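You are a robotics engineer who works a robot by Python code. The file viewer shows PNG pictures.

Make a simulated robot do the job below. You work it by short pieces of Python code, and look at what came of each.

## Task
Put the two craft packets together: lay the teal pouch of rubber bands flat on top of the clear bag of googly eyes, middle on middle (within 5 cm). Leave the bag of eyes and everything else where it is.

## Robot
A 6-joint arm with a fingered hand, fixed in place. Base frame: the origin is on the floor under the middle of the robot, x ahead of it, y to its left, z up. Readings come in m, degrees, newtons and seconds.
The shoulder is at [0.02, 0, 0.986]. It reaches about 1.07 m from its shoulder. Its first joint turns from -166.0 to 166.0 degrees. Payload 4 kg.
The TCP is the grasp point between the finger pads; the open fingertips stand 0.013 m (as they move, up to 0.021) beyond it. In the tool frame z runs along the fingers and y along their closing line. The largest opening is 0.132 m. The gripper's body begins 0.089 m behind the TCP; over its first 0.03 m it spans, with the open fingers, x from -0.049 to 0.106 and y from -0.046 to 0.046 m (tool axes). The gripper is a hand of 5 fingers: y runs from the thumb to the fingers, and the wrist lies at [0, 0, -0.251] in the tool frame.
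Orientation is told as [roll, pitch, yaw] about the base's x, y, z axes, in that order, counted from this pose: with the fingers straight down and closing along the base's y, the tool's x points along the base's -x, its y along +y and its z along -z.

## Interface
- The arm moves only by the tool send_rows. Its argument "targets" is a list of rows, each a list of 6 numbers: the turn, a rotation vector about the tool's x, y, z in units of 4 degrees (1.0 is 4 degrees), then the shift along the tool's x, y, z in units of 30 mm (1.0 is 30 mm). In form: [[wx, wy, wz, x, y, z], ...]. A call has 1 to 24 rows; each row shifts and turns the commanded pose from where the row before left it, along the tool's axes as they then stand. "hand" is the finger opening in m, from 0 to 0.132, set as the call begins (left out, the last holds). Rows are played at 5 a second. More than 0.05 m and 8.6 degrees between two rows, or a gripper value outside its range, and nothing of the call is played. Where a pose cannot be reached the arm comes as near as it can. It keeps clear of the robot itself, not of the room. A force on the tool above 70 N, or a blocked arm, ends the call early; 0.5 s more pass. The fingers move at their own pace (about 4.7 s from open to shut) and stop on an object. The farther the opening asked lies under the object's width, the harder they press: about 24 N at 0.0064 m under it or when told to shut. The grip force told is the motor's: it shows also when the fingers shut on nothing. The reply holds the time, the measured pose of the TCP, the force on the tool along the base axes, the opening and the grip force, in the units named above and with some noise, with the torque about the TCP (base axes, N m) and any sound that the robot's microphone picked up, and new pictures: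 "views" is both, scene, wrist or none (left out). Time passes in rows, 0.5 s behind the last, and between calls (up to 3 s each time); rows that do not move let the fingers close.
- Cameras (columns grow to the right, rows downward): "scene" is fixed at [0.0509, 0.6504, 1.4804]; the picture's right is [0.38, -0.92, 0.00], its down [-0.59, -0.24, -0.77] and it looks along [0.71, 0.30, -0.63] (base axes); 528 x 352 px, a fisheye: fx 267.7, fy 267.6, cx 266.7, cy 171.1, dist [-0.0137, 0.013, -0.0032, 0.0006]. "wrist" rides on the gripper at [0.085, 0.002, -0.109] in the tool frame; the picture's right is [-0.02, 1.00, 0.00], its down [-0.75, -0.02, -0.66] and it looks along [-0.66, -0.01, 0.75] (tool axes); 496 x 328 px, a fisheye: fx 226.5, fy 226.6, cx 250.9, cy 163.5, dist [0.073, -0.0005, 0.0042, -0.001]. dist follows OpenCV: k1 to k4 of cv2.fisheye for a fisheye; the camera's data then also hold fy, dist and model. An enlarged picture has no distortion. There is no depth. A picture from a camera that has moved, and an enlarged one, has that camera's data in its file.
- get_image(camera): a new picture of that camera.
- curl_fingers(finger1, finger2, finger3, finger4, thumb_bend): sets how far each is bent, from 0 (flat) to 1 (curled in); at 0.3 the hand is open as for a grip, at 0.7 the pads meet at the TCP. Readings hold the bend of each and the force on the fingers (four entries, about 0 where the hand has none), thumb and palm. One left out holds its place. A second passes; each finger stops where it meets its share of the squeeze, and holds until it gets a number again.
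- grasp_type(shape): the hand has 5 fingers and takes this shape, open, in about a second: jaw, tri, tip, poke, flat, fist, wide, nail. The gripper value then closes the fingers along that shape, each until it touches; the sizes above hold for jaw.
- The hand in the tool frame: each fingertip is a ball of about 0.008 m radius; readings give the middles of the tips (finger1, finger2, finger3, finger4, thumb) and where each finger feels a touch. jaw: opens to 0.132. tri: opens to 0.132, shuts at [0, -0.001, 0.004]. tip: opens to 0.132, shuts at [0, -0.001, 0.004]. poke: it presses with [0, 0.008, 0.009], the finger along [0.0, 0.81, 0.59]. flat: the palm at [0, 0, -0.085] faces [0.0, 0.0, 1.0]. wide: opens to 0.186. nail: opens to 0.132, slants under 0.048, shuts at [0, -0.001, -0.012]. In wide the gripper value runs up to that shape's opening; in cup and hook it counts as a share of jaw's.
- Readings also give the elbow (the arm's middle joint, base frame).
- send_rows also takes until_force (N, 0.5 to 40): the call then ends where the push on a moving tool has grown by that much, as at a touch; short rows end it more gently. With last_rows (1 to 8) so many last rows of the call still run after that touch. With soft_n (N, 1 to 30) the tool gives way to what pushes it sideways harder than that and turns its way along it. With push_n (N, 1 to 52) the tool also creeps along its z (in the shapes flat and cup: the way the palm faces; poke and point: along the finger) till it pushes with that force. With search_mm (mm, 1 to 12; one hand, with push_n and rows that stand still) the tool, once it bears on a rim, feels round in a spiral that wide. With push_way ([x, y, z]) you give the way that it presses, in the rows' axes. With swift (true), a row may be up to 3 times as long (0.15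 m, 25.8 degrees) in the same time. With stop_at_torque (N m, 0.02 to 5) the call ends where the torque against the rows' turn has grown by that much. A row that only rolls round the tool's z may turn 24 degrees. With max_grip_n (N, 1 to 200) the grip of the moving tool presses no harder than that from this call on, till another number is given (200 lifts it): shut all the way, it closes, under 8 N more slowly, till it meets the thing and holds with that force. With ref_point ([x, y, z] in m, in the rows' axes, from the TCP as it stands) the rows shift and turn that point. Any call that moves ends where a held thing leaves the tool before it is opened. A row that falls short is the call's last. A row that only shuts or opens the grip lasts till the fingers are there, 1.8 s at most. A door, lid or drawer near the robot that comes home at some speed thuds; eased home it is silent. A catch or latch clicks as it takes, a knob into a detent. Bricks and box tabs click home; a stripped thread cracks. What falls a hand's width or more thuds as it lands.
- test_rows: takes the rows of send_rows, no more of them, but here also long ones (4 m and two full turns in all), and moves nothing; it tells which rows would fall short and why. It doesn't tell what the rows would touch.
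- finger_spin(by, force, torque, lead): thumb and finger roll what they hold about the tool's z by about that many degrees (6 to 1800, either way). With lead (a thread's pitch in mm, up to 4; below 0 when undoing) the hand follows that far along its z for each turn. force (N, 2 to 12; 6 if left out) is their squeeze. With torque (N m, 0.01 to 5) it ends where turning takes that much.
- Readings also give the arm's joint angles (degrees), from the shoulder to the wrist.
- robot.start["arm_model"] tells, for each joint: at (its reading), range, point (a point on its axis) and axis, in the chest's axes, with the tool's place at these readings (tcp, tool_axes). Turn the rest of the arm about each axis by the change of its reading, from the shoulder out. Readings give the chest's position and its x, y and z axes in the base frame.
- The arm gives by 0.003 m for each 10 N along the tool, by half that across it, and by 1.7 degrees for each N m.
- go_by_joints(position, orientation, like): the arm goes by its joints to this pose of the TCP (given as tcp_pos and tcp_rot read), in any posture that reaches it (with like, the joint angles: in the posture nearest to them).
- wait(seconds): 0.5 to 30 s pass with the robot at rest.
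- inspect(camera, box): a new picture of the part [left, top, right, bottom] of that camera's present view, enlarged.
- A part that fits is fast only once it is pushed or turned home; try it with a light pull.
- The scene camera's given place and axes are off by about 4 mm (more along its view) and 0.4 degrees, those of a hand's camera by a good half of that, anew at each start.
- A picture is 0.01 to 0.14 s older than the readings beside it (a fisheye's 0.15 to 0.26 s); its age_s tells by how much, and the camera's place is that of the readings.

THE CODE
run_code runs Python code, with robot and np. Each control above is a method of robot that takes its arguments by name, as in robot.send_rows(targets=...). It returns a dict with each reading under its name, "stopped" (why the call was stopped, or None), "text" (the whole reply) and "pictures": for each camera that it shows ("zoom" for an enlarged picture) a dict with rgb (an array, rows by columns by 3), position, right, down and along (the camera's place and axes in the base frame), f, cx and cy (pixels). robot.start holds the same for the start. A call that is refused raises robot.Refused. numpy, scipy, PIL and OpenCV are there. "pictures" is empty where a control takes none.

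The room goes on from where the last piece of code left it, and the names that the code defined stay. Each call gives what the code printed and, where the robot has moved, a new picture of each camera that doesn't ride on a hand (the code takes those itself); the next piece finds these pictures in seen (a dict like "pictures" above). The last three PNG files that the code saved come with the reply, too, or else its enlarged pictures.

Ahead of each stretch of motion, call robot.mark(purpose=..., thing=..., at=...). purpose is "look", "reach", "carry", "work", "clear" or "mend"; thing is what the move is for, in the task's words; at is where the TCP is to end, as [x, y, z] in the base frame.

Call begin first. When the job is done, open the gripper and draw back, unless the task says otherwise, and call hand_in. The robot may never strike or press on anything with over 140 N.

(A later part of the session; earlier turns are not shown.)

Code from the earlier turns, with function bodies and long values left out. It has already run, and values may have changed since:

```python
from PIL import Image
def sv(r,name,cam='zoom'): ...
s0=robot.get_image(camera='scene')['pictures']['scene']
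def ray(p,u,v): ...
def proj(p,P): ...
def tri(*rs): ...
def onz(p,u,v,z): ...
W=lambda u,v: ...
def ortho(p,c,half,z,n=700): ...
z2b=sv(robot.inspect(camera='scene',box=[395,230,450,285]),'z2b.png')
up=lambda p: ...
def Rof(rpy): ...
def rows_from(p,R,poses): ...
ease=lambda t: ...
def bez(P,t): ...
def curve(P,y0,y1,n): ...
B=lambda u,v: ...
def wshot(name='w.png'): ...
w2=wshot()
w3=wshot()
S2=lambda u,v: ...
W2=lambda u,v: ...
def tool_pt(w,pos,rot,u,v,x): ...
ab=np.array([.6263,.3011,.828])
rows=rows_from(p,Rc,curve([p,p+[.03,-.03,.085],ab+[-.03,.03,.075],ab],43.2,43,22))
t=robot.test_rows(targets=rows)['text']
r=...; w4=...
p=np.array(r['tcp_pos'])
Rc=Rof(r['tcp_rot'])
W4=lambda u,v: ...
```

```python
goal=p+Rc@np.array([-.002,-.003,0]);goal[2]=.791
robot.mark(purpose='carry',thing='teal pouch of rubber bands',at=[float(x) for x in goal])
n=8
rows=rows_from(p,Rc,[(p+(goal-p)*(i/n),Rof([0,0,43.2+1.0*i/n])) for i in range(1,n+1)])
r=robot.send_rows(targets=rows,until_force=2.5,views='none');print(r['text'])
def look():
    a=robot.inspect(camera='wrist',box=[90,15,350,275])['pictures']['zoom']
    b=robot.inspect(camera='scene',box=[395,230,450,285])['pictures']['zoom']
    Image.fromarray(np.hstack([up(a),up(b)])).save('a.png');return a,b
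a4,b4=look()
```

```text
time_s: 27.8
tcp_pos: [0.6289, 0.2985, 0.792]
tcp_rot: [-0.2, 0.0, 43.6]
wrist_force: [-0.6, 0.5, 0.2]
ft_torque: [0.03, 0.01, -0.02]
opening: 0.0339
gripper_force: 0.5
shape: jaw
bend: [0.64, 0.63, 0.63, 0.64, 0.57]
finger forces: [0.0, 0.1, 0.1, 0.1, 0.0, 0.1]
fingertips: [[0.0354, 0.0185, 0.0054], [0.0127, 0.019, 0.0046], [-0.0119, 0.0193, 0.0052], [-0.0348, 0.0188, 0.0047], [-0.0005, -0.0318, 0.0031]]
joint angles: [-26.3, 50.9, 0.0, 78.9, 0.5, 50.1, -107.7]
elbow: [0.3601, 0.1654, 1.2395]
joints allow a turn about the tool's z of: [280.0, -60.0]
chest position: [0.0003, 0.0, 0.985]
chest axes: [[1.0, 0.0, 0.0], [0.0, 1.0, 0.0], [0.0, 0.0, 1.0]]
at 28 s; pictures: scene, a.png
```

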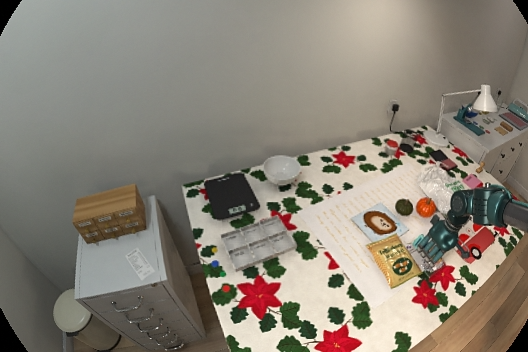

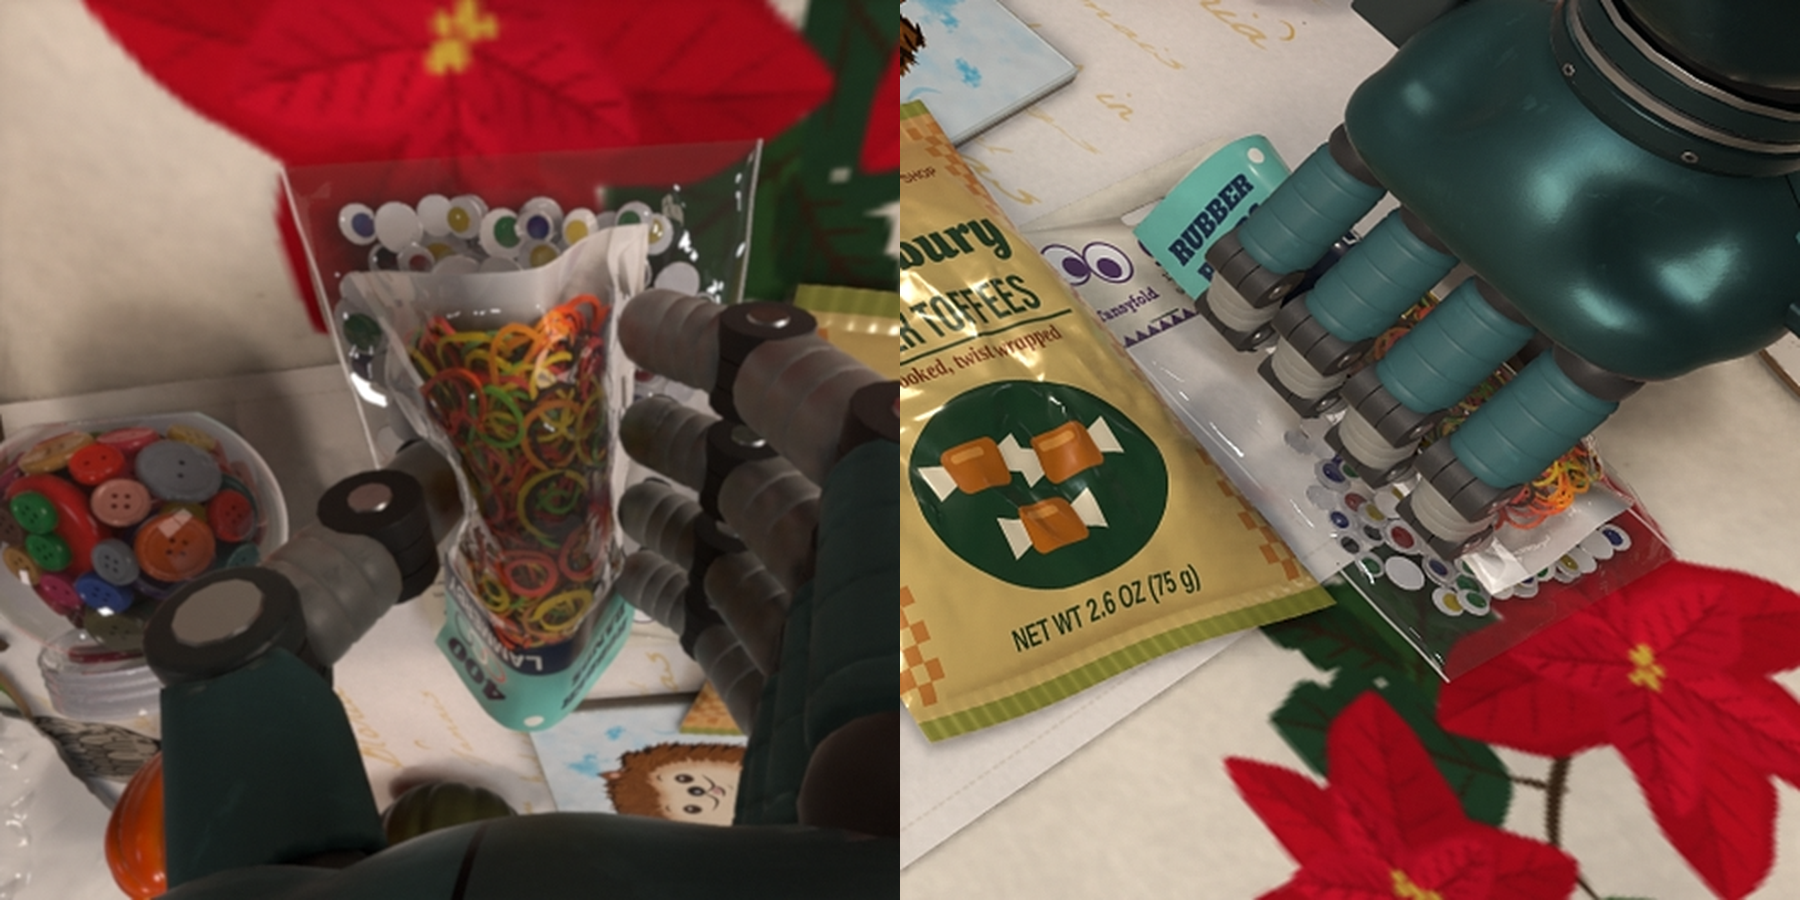

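```python
p=np.array(r['tcp_pos']);Rc=Rof(r['tcp_rot'])
goal=p+Rc@np.array([0,.005,-.003])
robot.mark(purpose='clear',thing='teal pouch of rubber bands',at=[float(x) for x in goal])
rows=rows_from(p,Rc,[(p+(goal-p)*(i/8),Rc) for i in range(1,9)])
r=robot.send_rows(targets=rows,hand=0.085,views='none');print(r['text'])
a5,b5=look()
```

```text
time_s: 30.9
tcp_pos: [0.6268, 0.3025, 0.7939]
tcp_rot: [-0.2, 0.0, 43.6]
wrist_force: [0.5, -0.5, 0.1]
ft_torque: [-0.02, 0.01, -0.01]
opening: 0.0833
gripper_force: 0.1
shape: jaw
bend: [0.44, 0.44, 0.44, 0.44, 0.45]
finger forces: [0.0, 0.0, 0.0, 0.1, 0.0, 0.0]
fingertips: [[0.0343, 0.0498, 0.0049], [0.0122, 0.0512, 0.0054], [-0.0125, 0.0502, 0.0052], [-0.0348, 0.0514, 0.0047], [0.0001, -0.0523, 0.0033]]
joint angles: [-26.7, 50.5, 0.0, 79.2, 0.5, 50.2, -107.3]
elbow: [0.357, 0.1701, 1.2454]
joints allow a turn about the tool's z of: [280.0, -60.0]
chest position: [0.0003, 0.0, 0.985]
chest axes: [[1.0, 0.0, 0.0], [0.0, 1.0, 0.0], [0.0, 0.0, 1.0]]
at 31 s; pictures: scene, a.png
```

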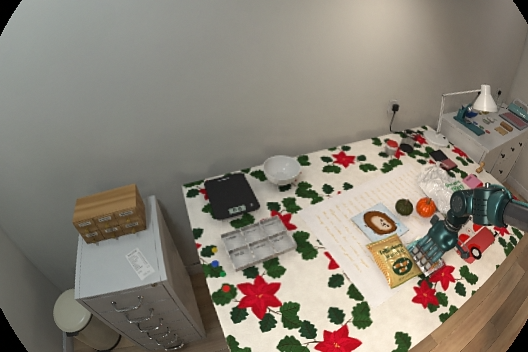

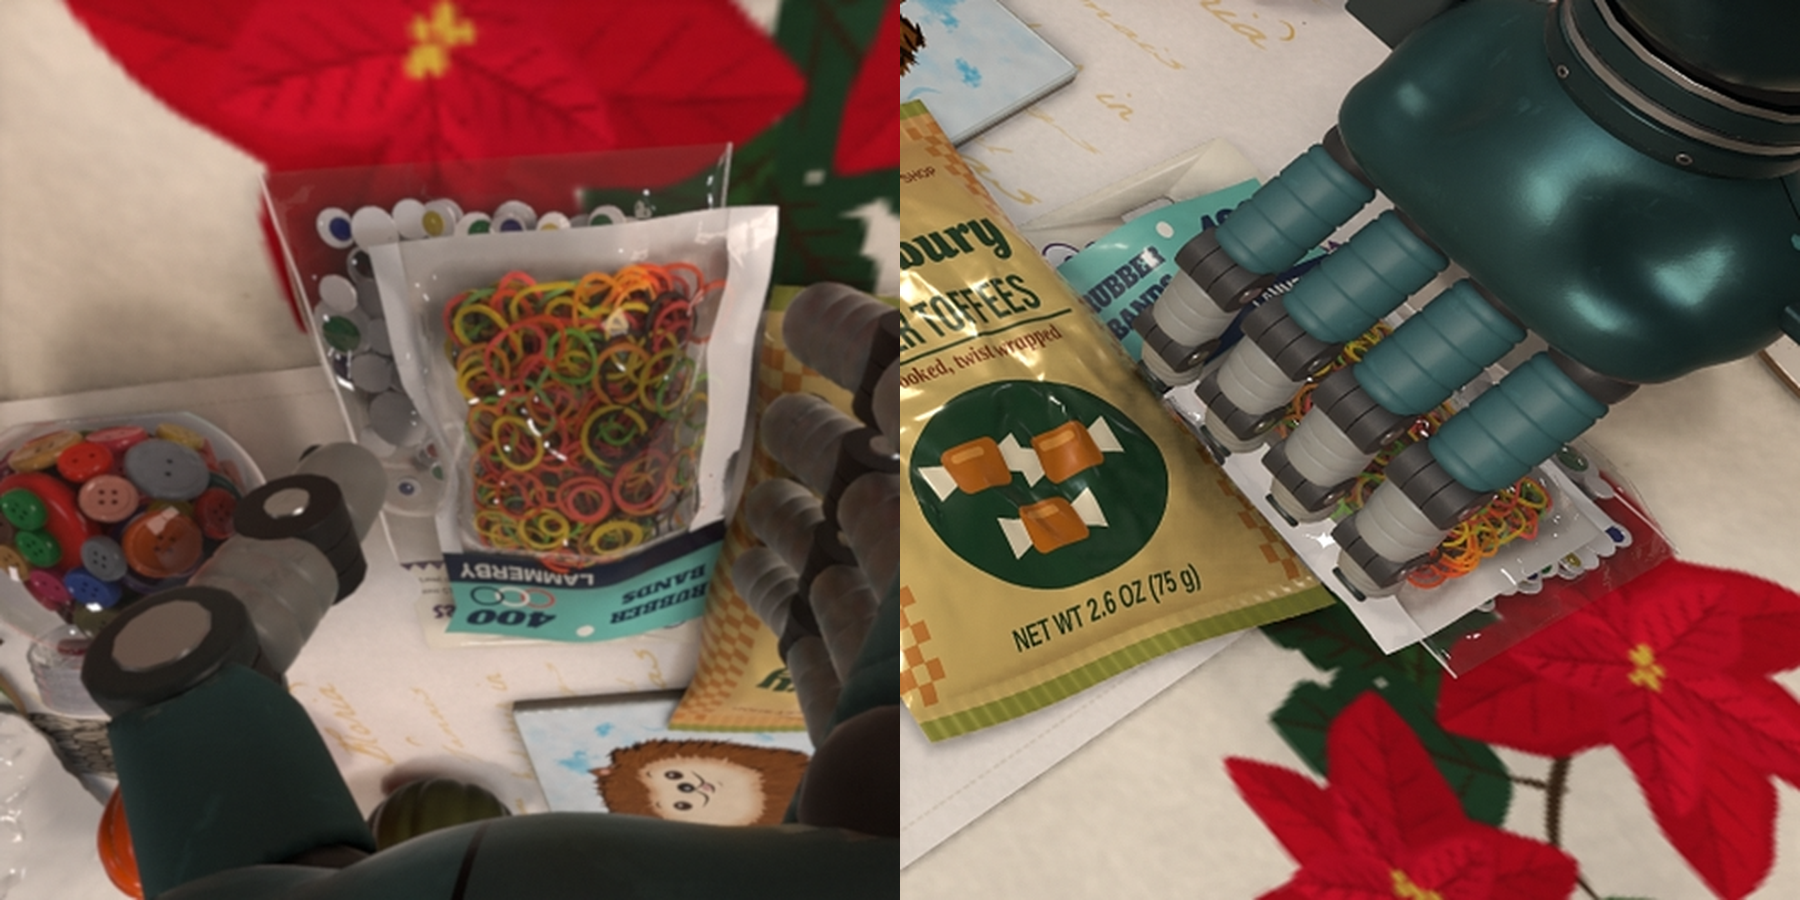

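```python
p=np.array(r['tcp_pos']);Rc=Rof(r['tcp_rot'])
goal=np.array([.58,.27,.97])
rows=rows_from(p,Rc,curve([p,p+[0,0,.11],goal],43.6,43.6,8))
t=robot.test_rows(targets=rows)['text'];print(t)
if 'every row' in t:
    robot.mark(purpose='clear',thing='teal pouch of rubber bands',at=[float(x) for x in goal])
    r=robot.send_rows(targets=rows,hand=0.125,views='none');print(r['text'])
    a6=robot.inspect(camera='wrist',box=[170,30,330,190])['pictures']['zoom']
    b6=robot.inspect(camera='scene',box=[395,230,450,285])['pictures']['zoom']
    Image.fromarray(np.hstack([up(a6),up(b6)])).save('a.png')
    Image.fromarray(np.hstack([ortho(z2b,(.645,.305),.11,.767,880),ortho(b6,(.645,.305),.11,.767,880)])).save('o2.png')
```

```text
every row is in reach
fingertips at the last pose, as now bent (base frame): [[0.52, 0.281, 0.966], [0.537, 0.297, 0.966], [0.554, 0.314, 0.966], [0.57, 0.33, 0.966], [0.616, 0.232, 0.968]]
time_s: 33.0
tcp_pos: [0.58, 0.2688, 0.9712]
tcp_rot: [0.1, 0.1, 44.0]
wrist_force: [-0.5, 1.4, 0.6]
ft_torque: [0.01, 0.0, 0.04]
opening: 0.1254
gripper_force: 0.1
shape: jaw
bend: [0.32, 0.32, 0.32, 0.32, 0.32]
finger forces: [0.1, 0.1, 0.0, 0.1, 0.0, 0.1]
fingertips: [[0.0354, 0.0711, 0.0059], [0.0118, 0.0704, 0.0051], [-0.0118, 0.0703, 0.0053], [-0.0356, 0.0707, 0.0047], [-0.0001, -0.073, 0.0029]]
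joint angles: [-25.6, 33.4, 0.0, 82.7, 0.0, 64.2, -108.3]
elbow: [0.277, 0.1239, 1.3417]
joints allow a turn about the tool's z of: [280.0, -60.0]
chest position: [0.0003, 0.0, 0.985]
chest axes: [[1.0, 0.0, 0.0], [0.0, 1.0, 0.0], [0.0, 0.0, 1.0]]
at 33 s; pictures: scene, a.png, o2.png
```

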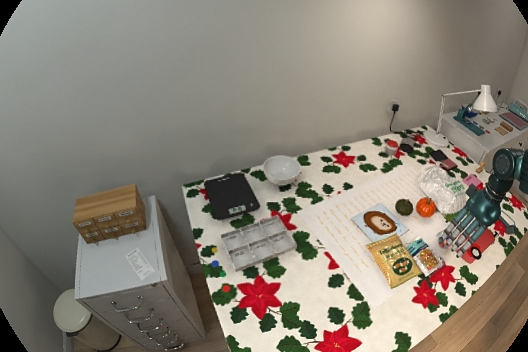

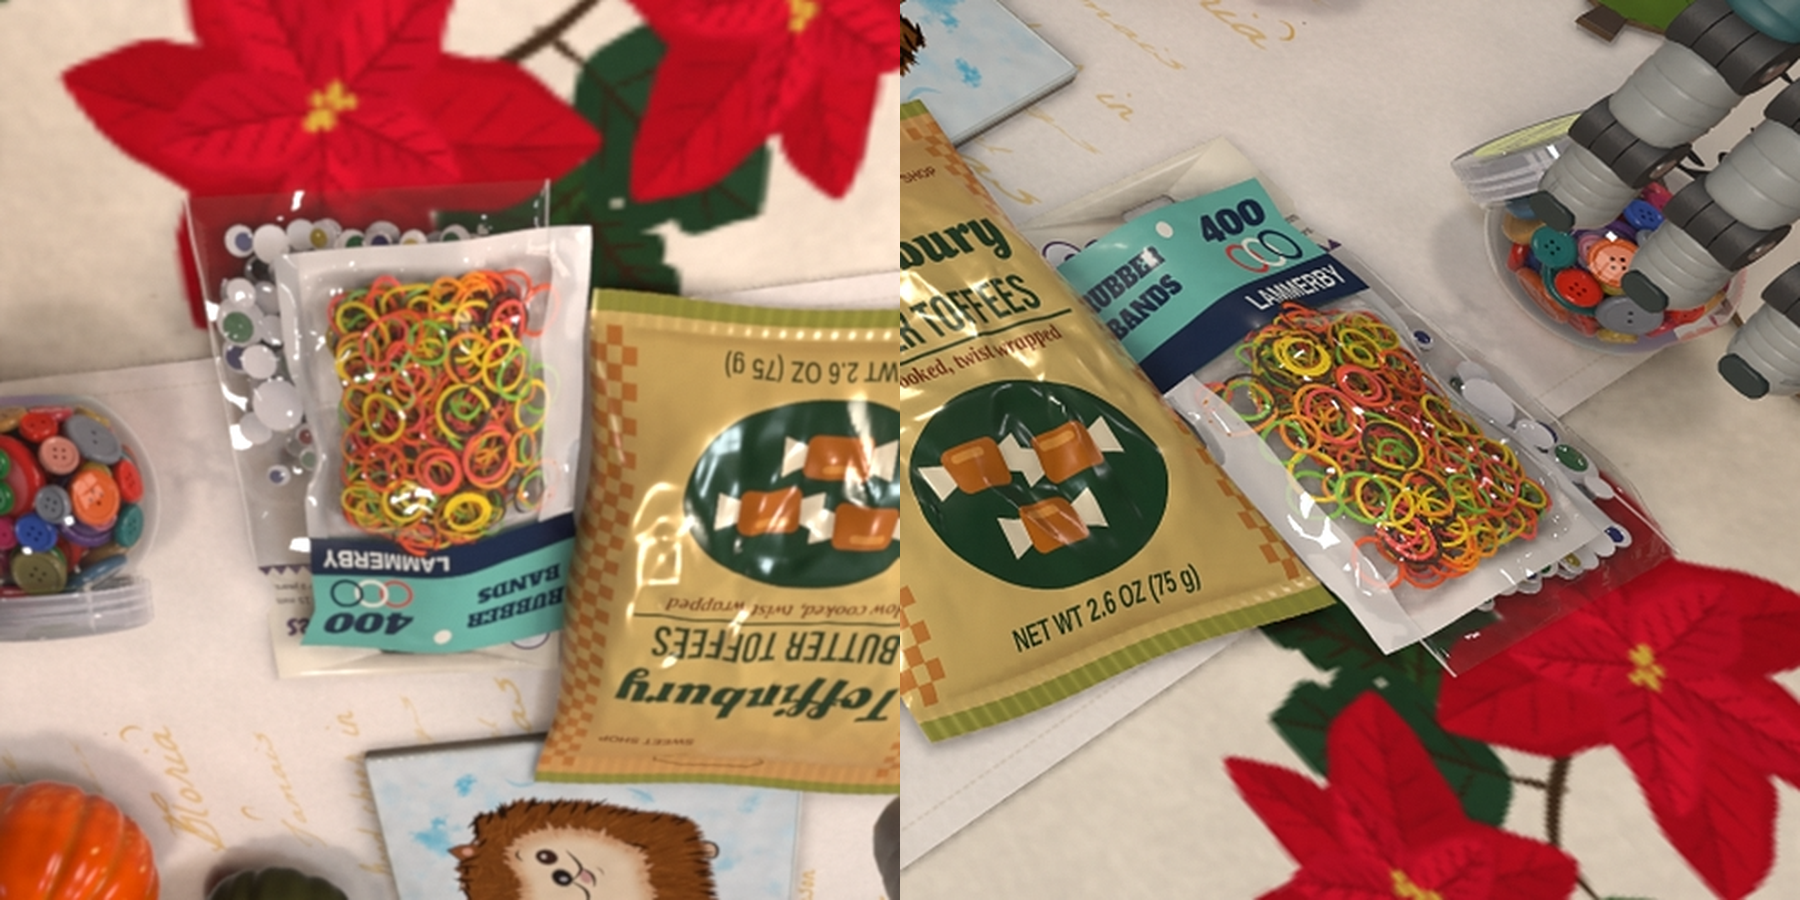

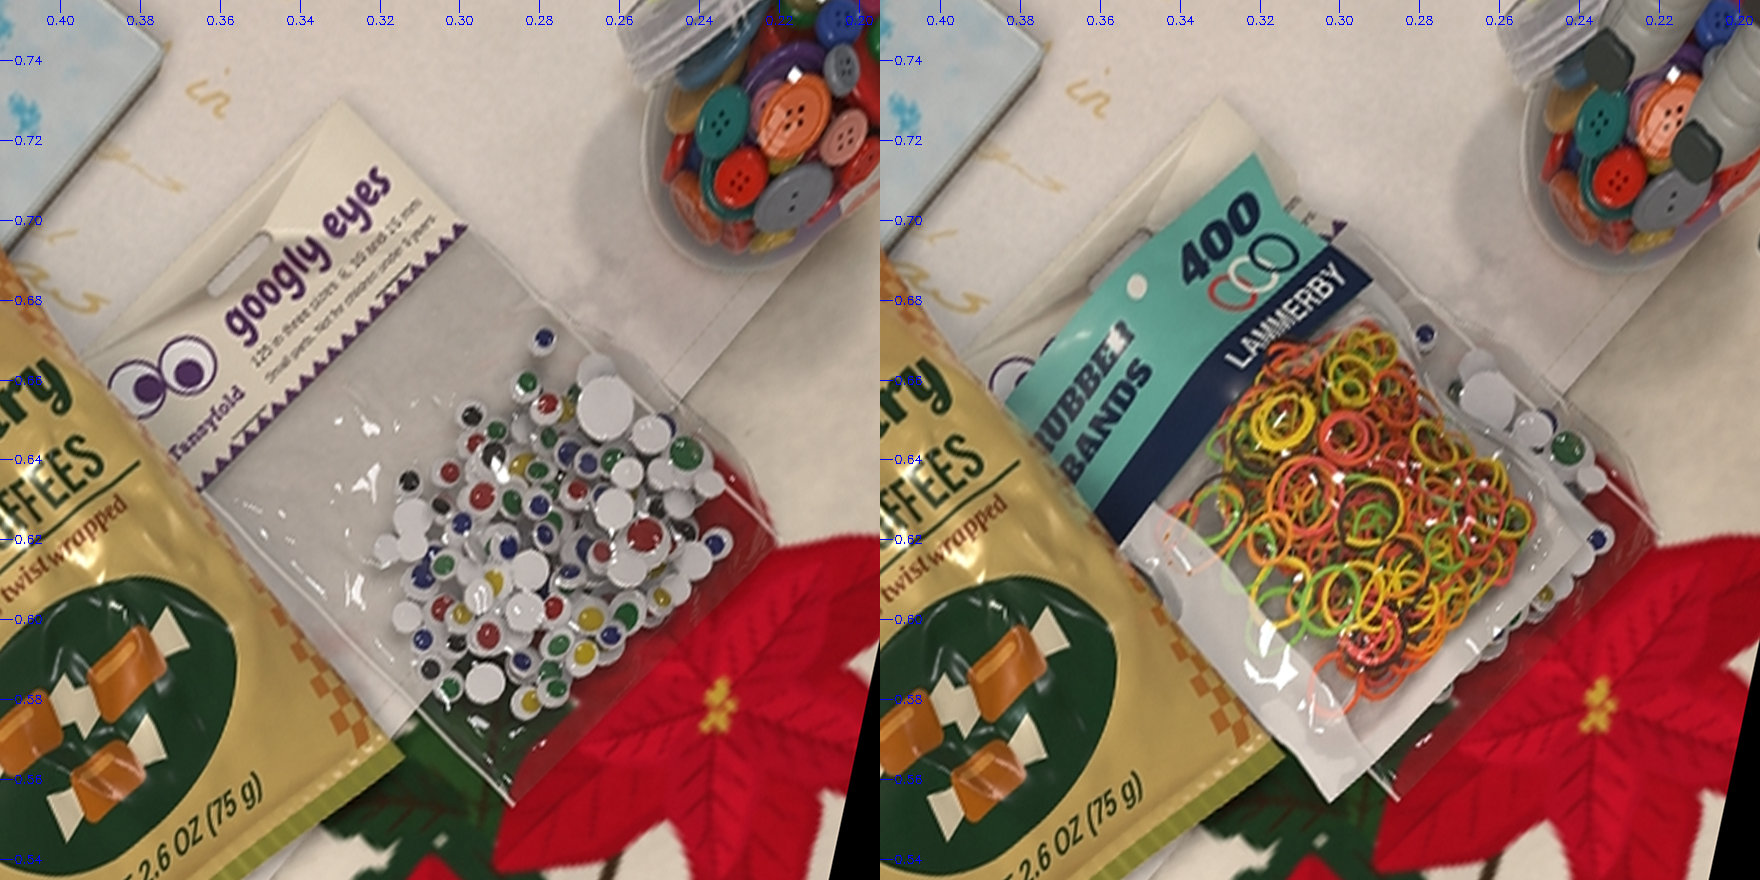

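```python
A6=lambda u,v:ray(a6,(u+.5)*496/900-.5,(v+.5)*496/900-.5)
B6=lambda u,v:ray(b6,(u-900+.5)*528/900-.5,(v+.5)*528/900-.5)
pc=np.array([tri(A6(*a),B6(*b))[0] for a,b in [((592,225),(1385,654)),((274,254),(1612,521)),((301,643),(1256,178)),((566,628),(1052,271))]])
ec=np.array([tri(A6(*a),B6(*b))[0] for a,b in [((549,179),(1455,676)),((277,677),(1230,138))]])
print(pc.round(3),pc.mean(0),ec.mean(0),np.linalg.norm((pc.mean(0)-ec.mean(0))[:2]))
s1=robot.get_image(camera='scene')['pictures']['scene']
Image.fromarray(np.vstack([s0['rgb'][120:,170:],s1['rgb'][120:,170:]])).resize((1074,1392),Image.LANCZOS).save('cmp.png')
sv(robot.inspect(camera='scene',box=[395,230,450,285]),'f.png');
```

```text
[[0.559 0.299 0.76 ]
 [0.618 0.24  0.774]
 [0.715 0.322 0.769]
 [0.651 0.385 0.767]] [0.63568527 0.31146413 0.76770305] [0.64658941 0.30426443 0.76260996] 0.013066600308663207
at 33 s; pictures: cmp.png, f.png
```

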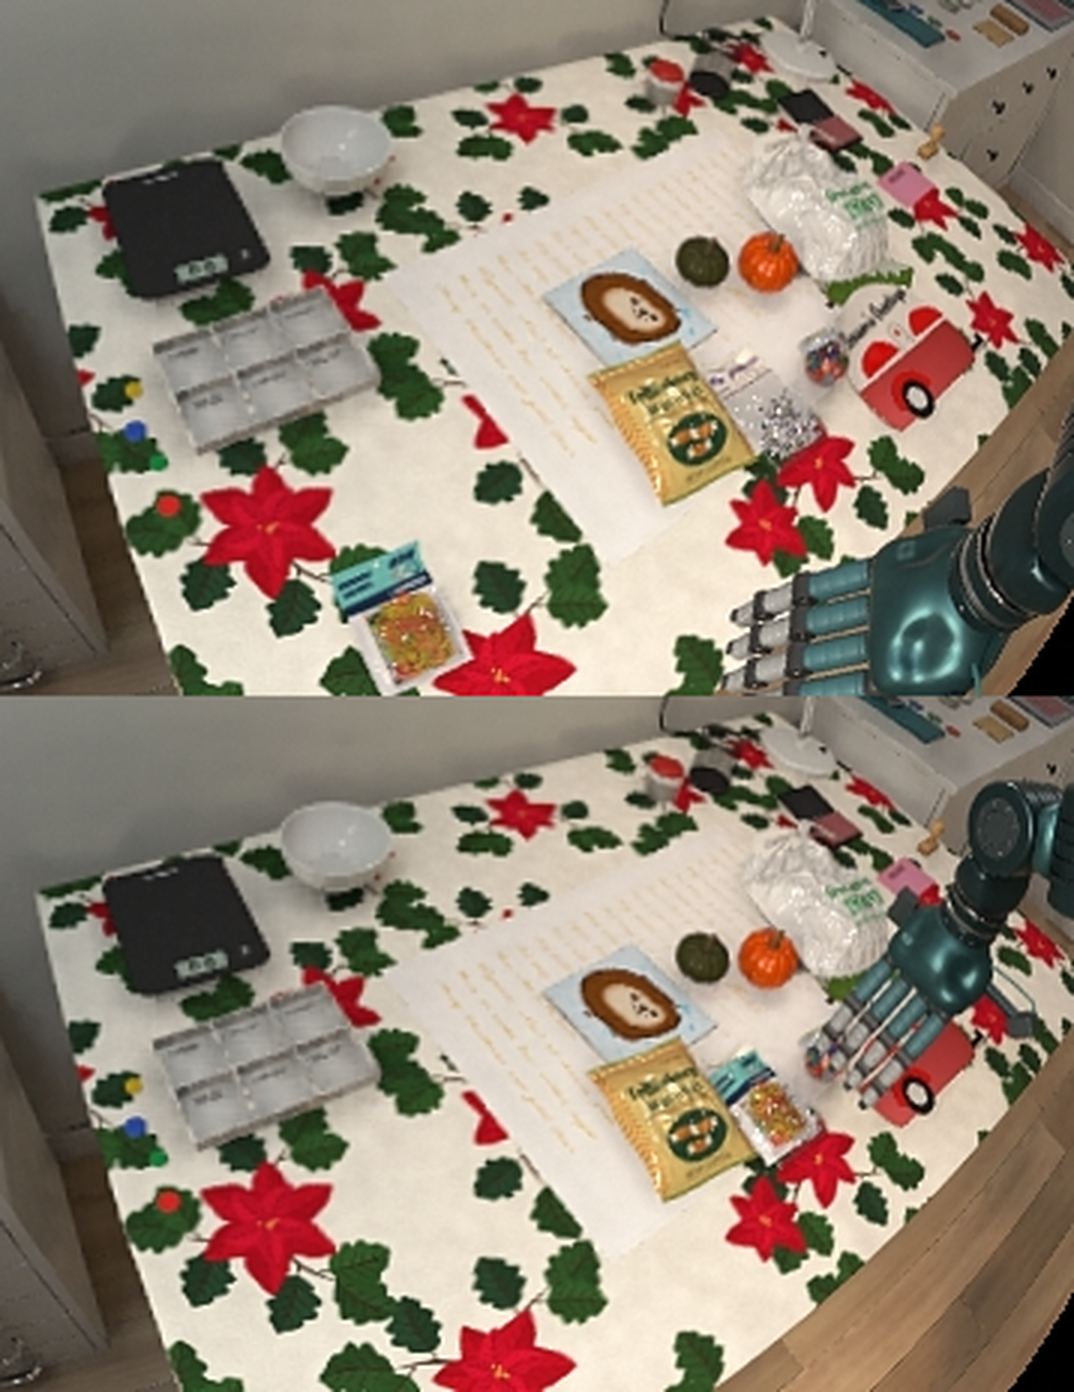

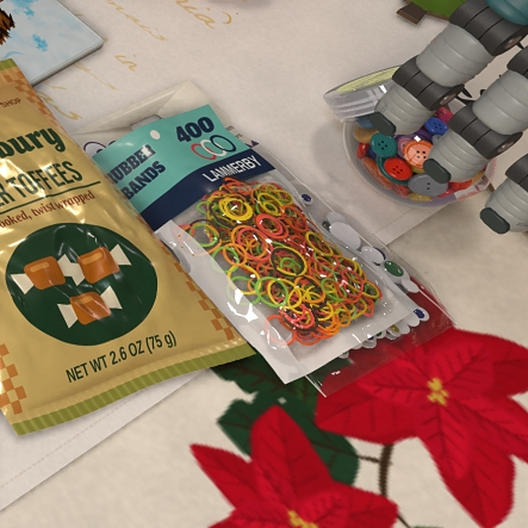

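Request:
hand_in()

```text
Handed in.
```

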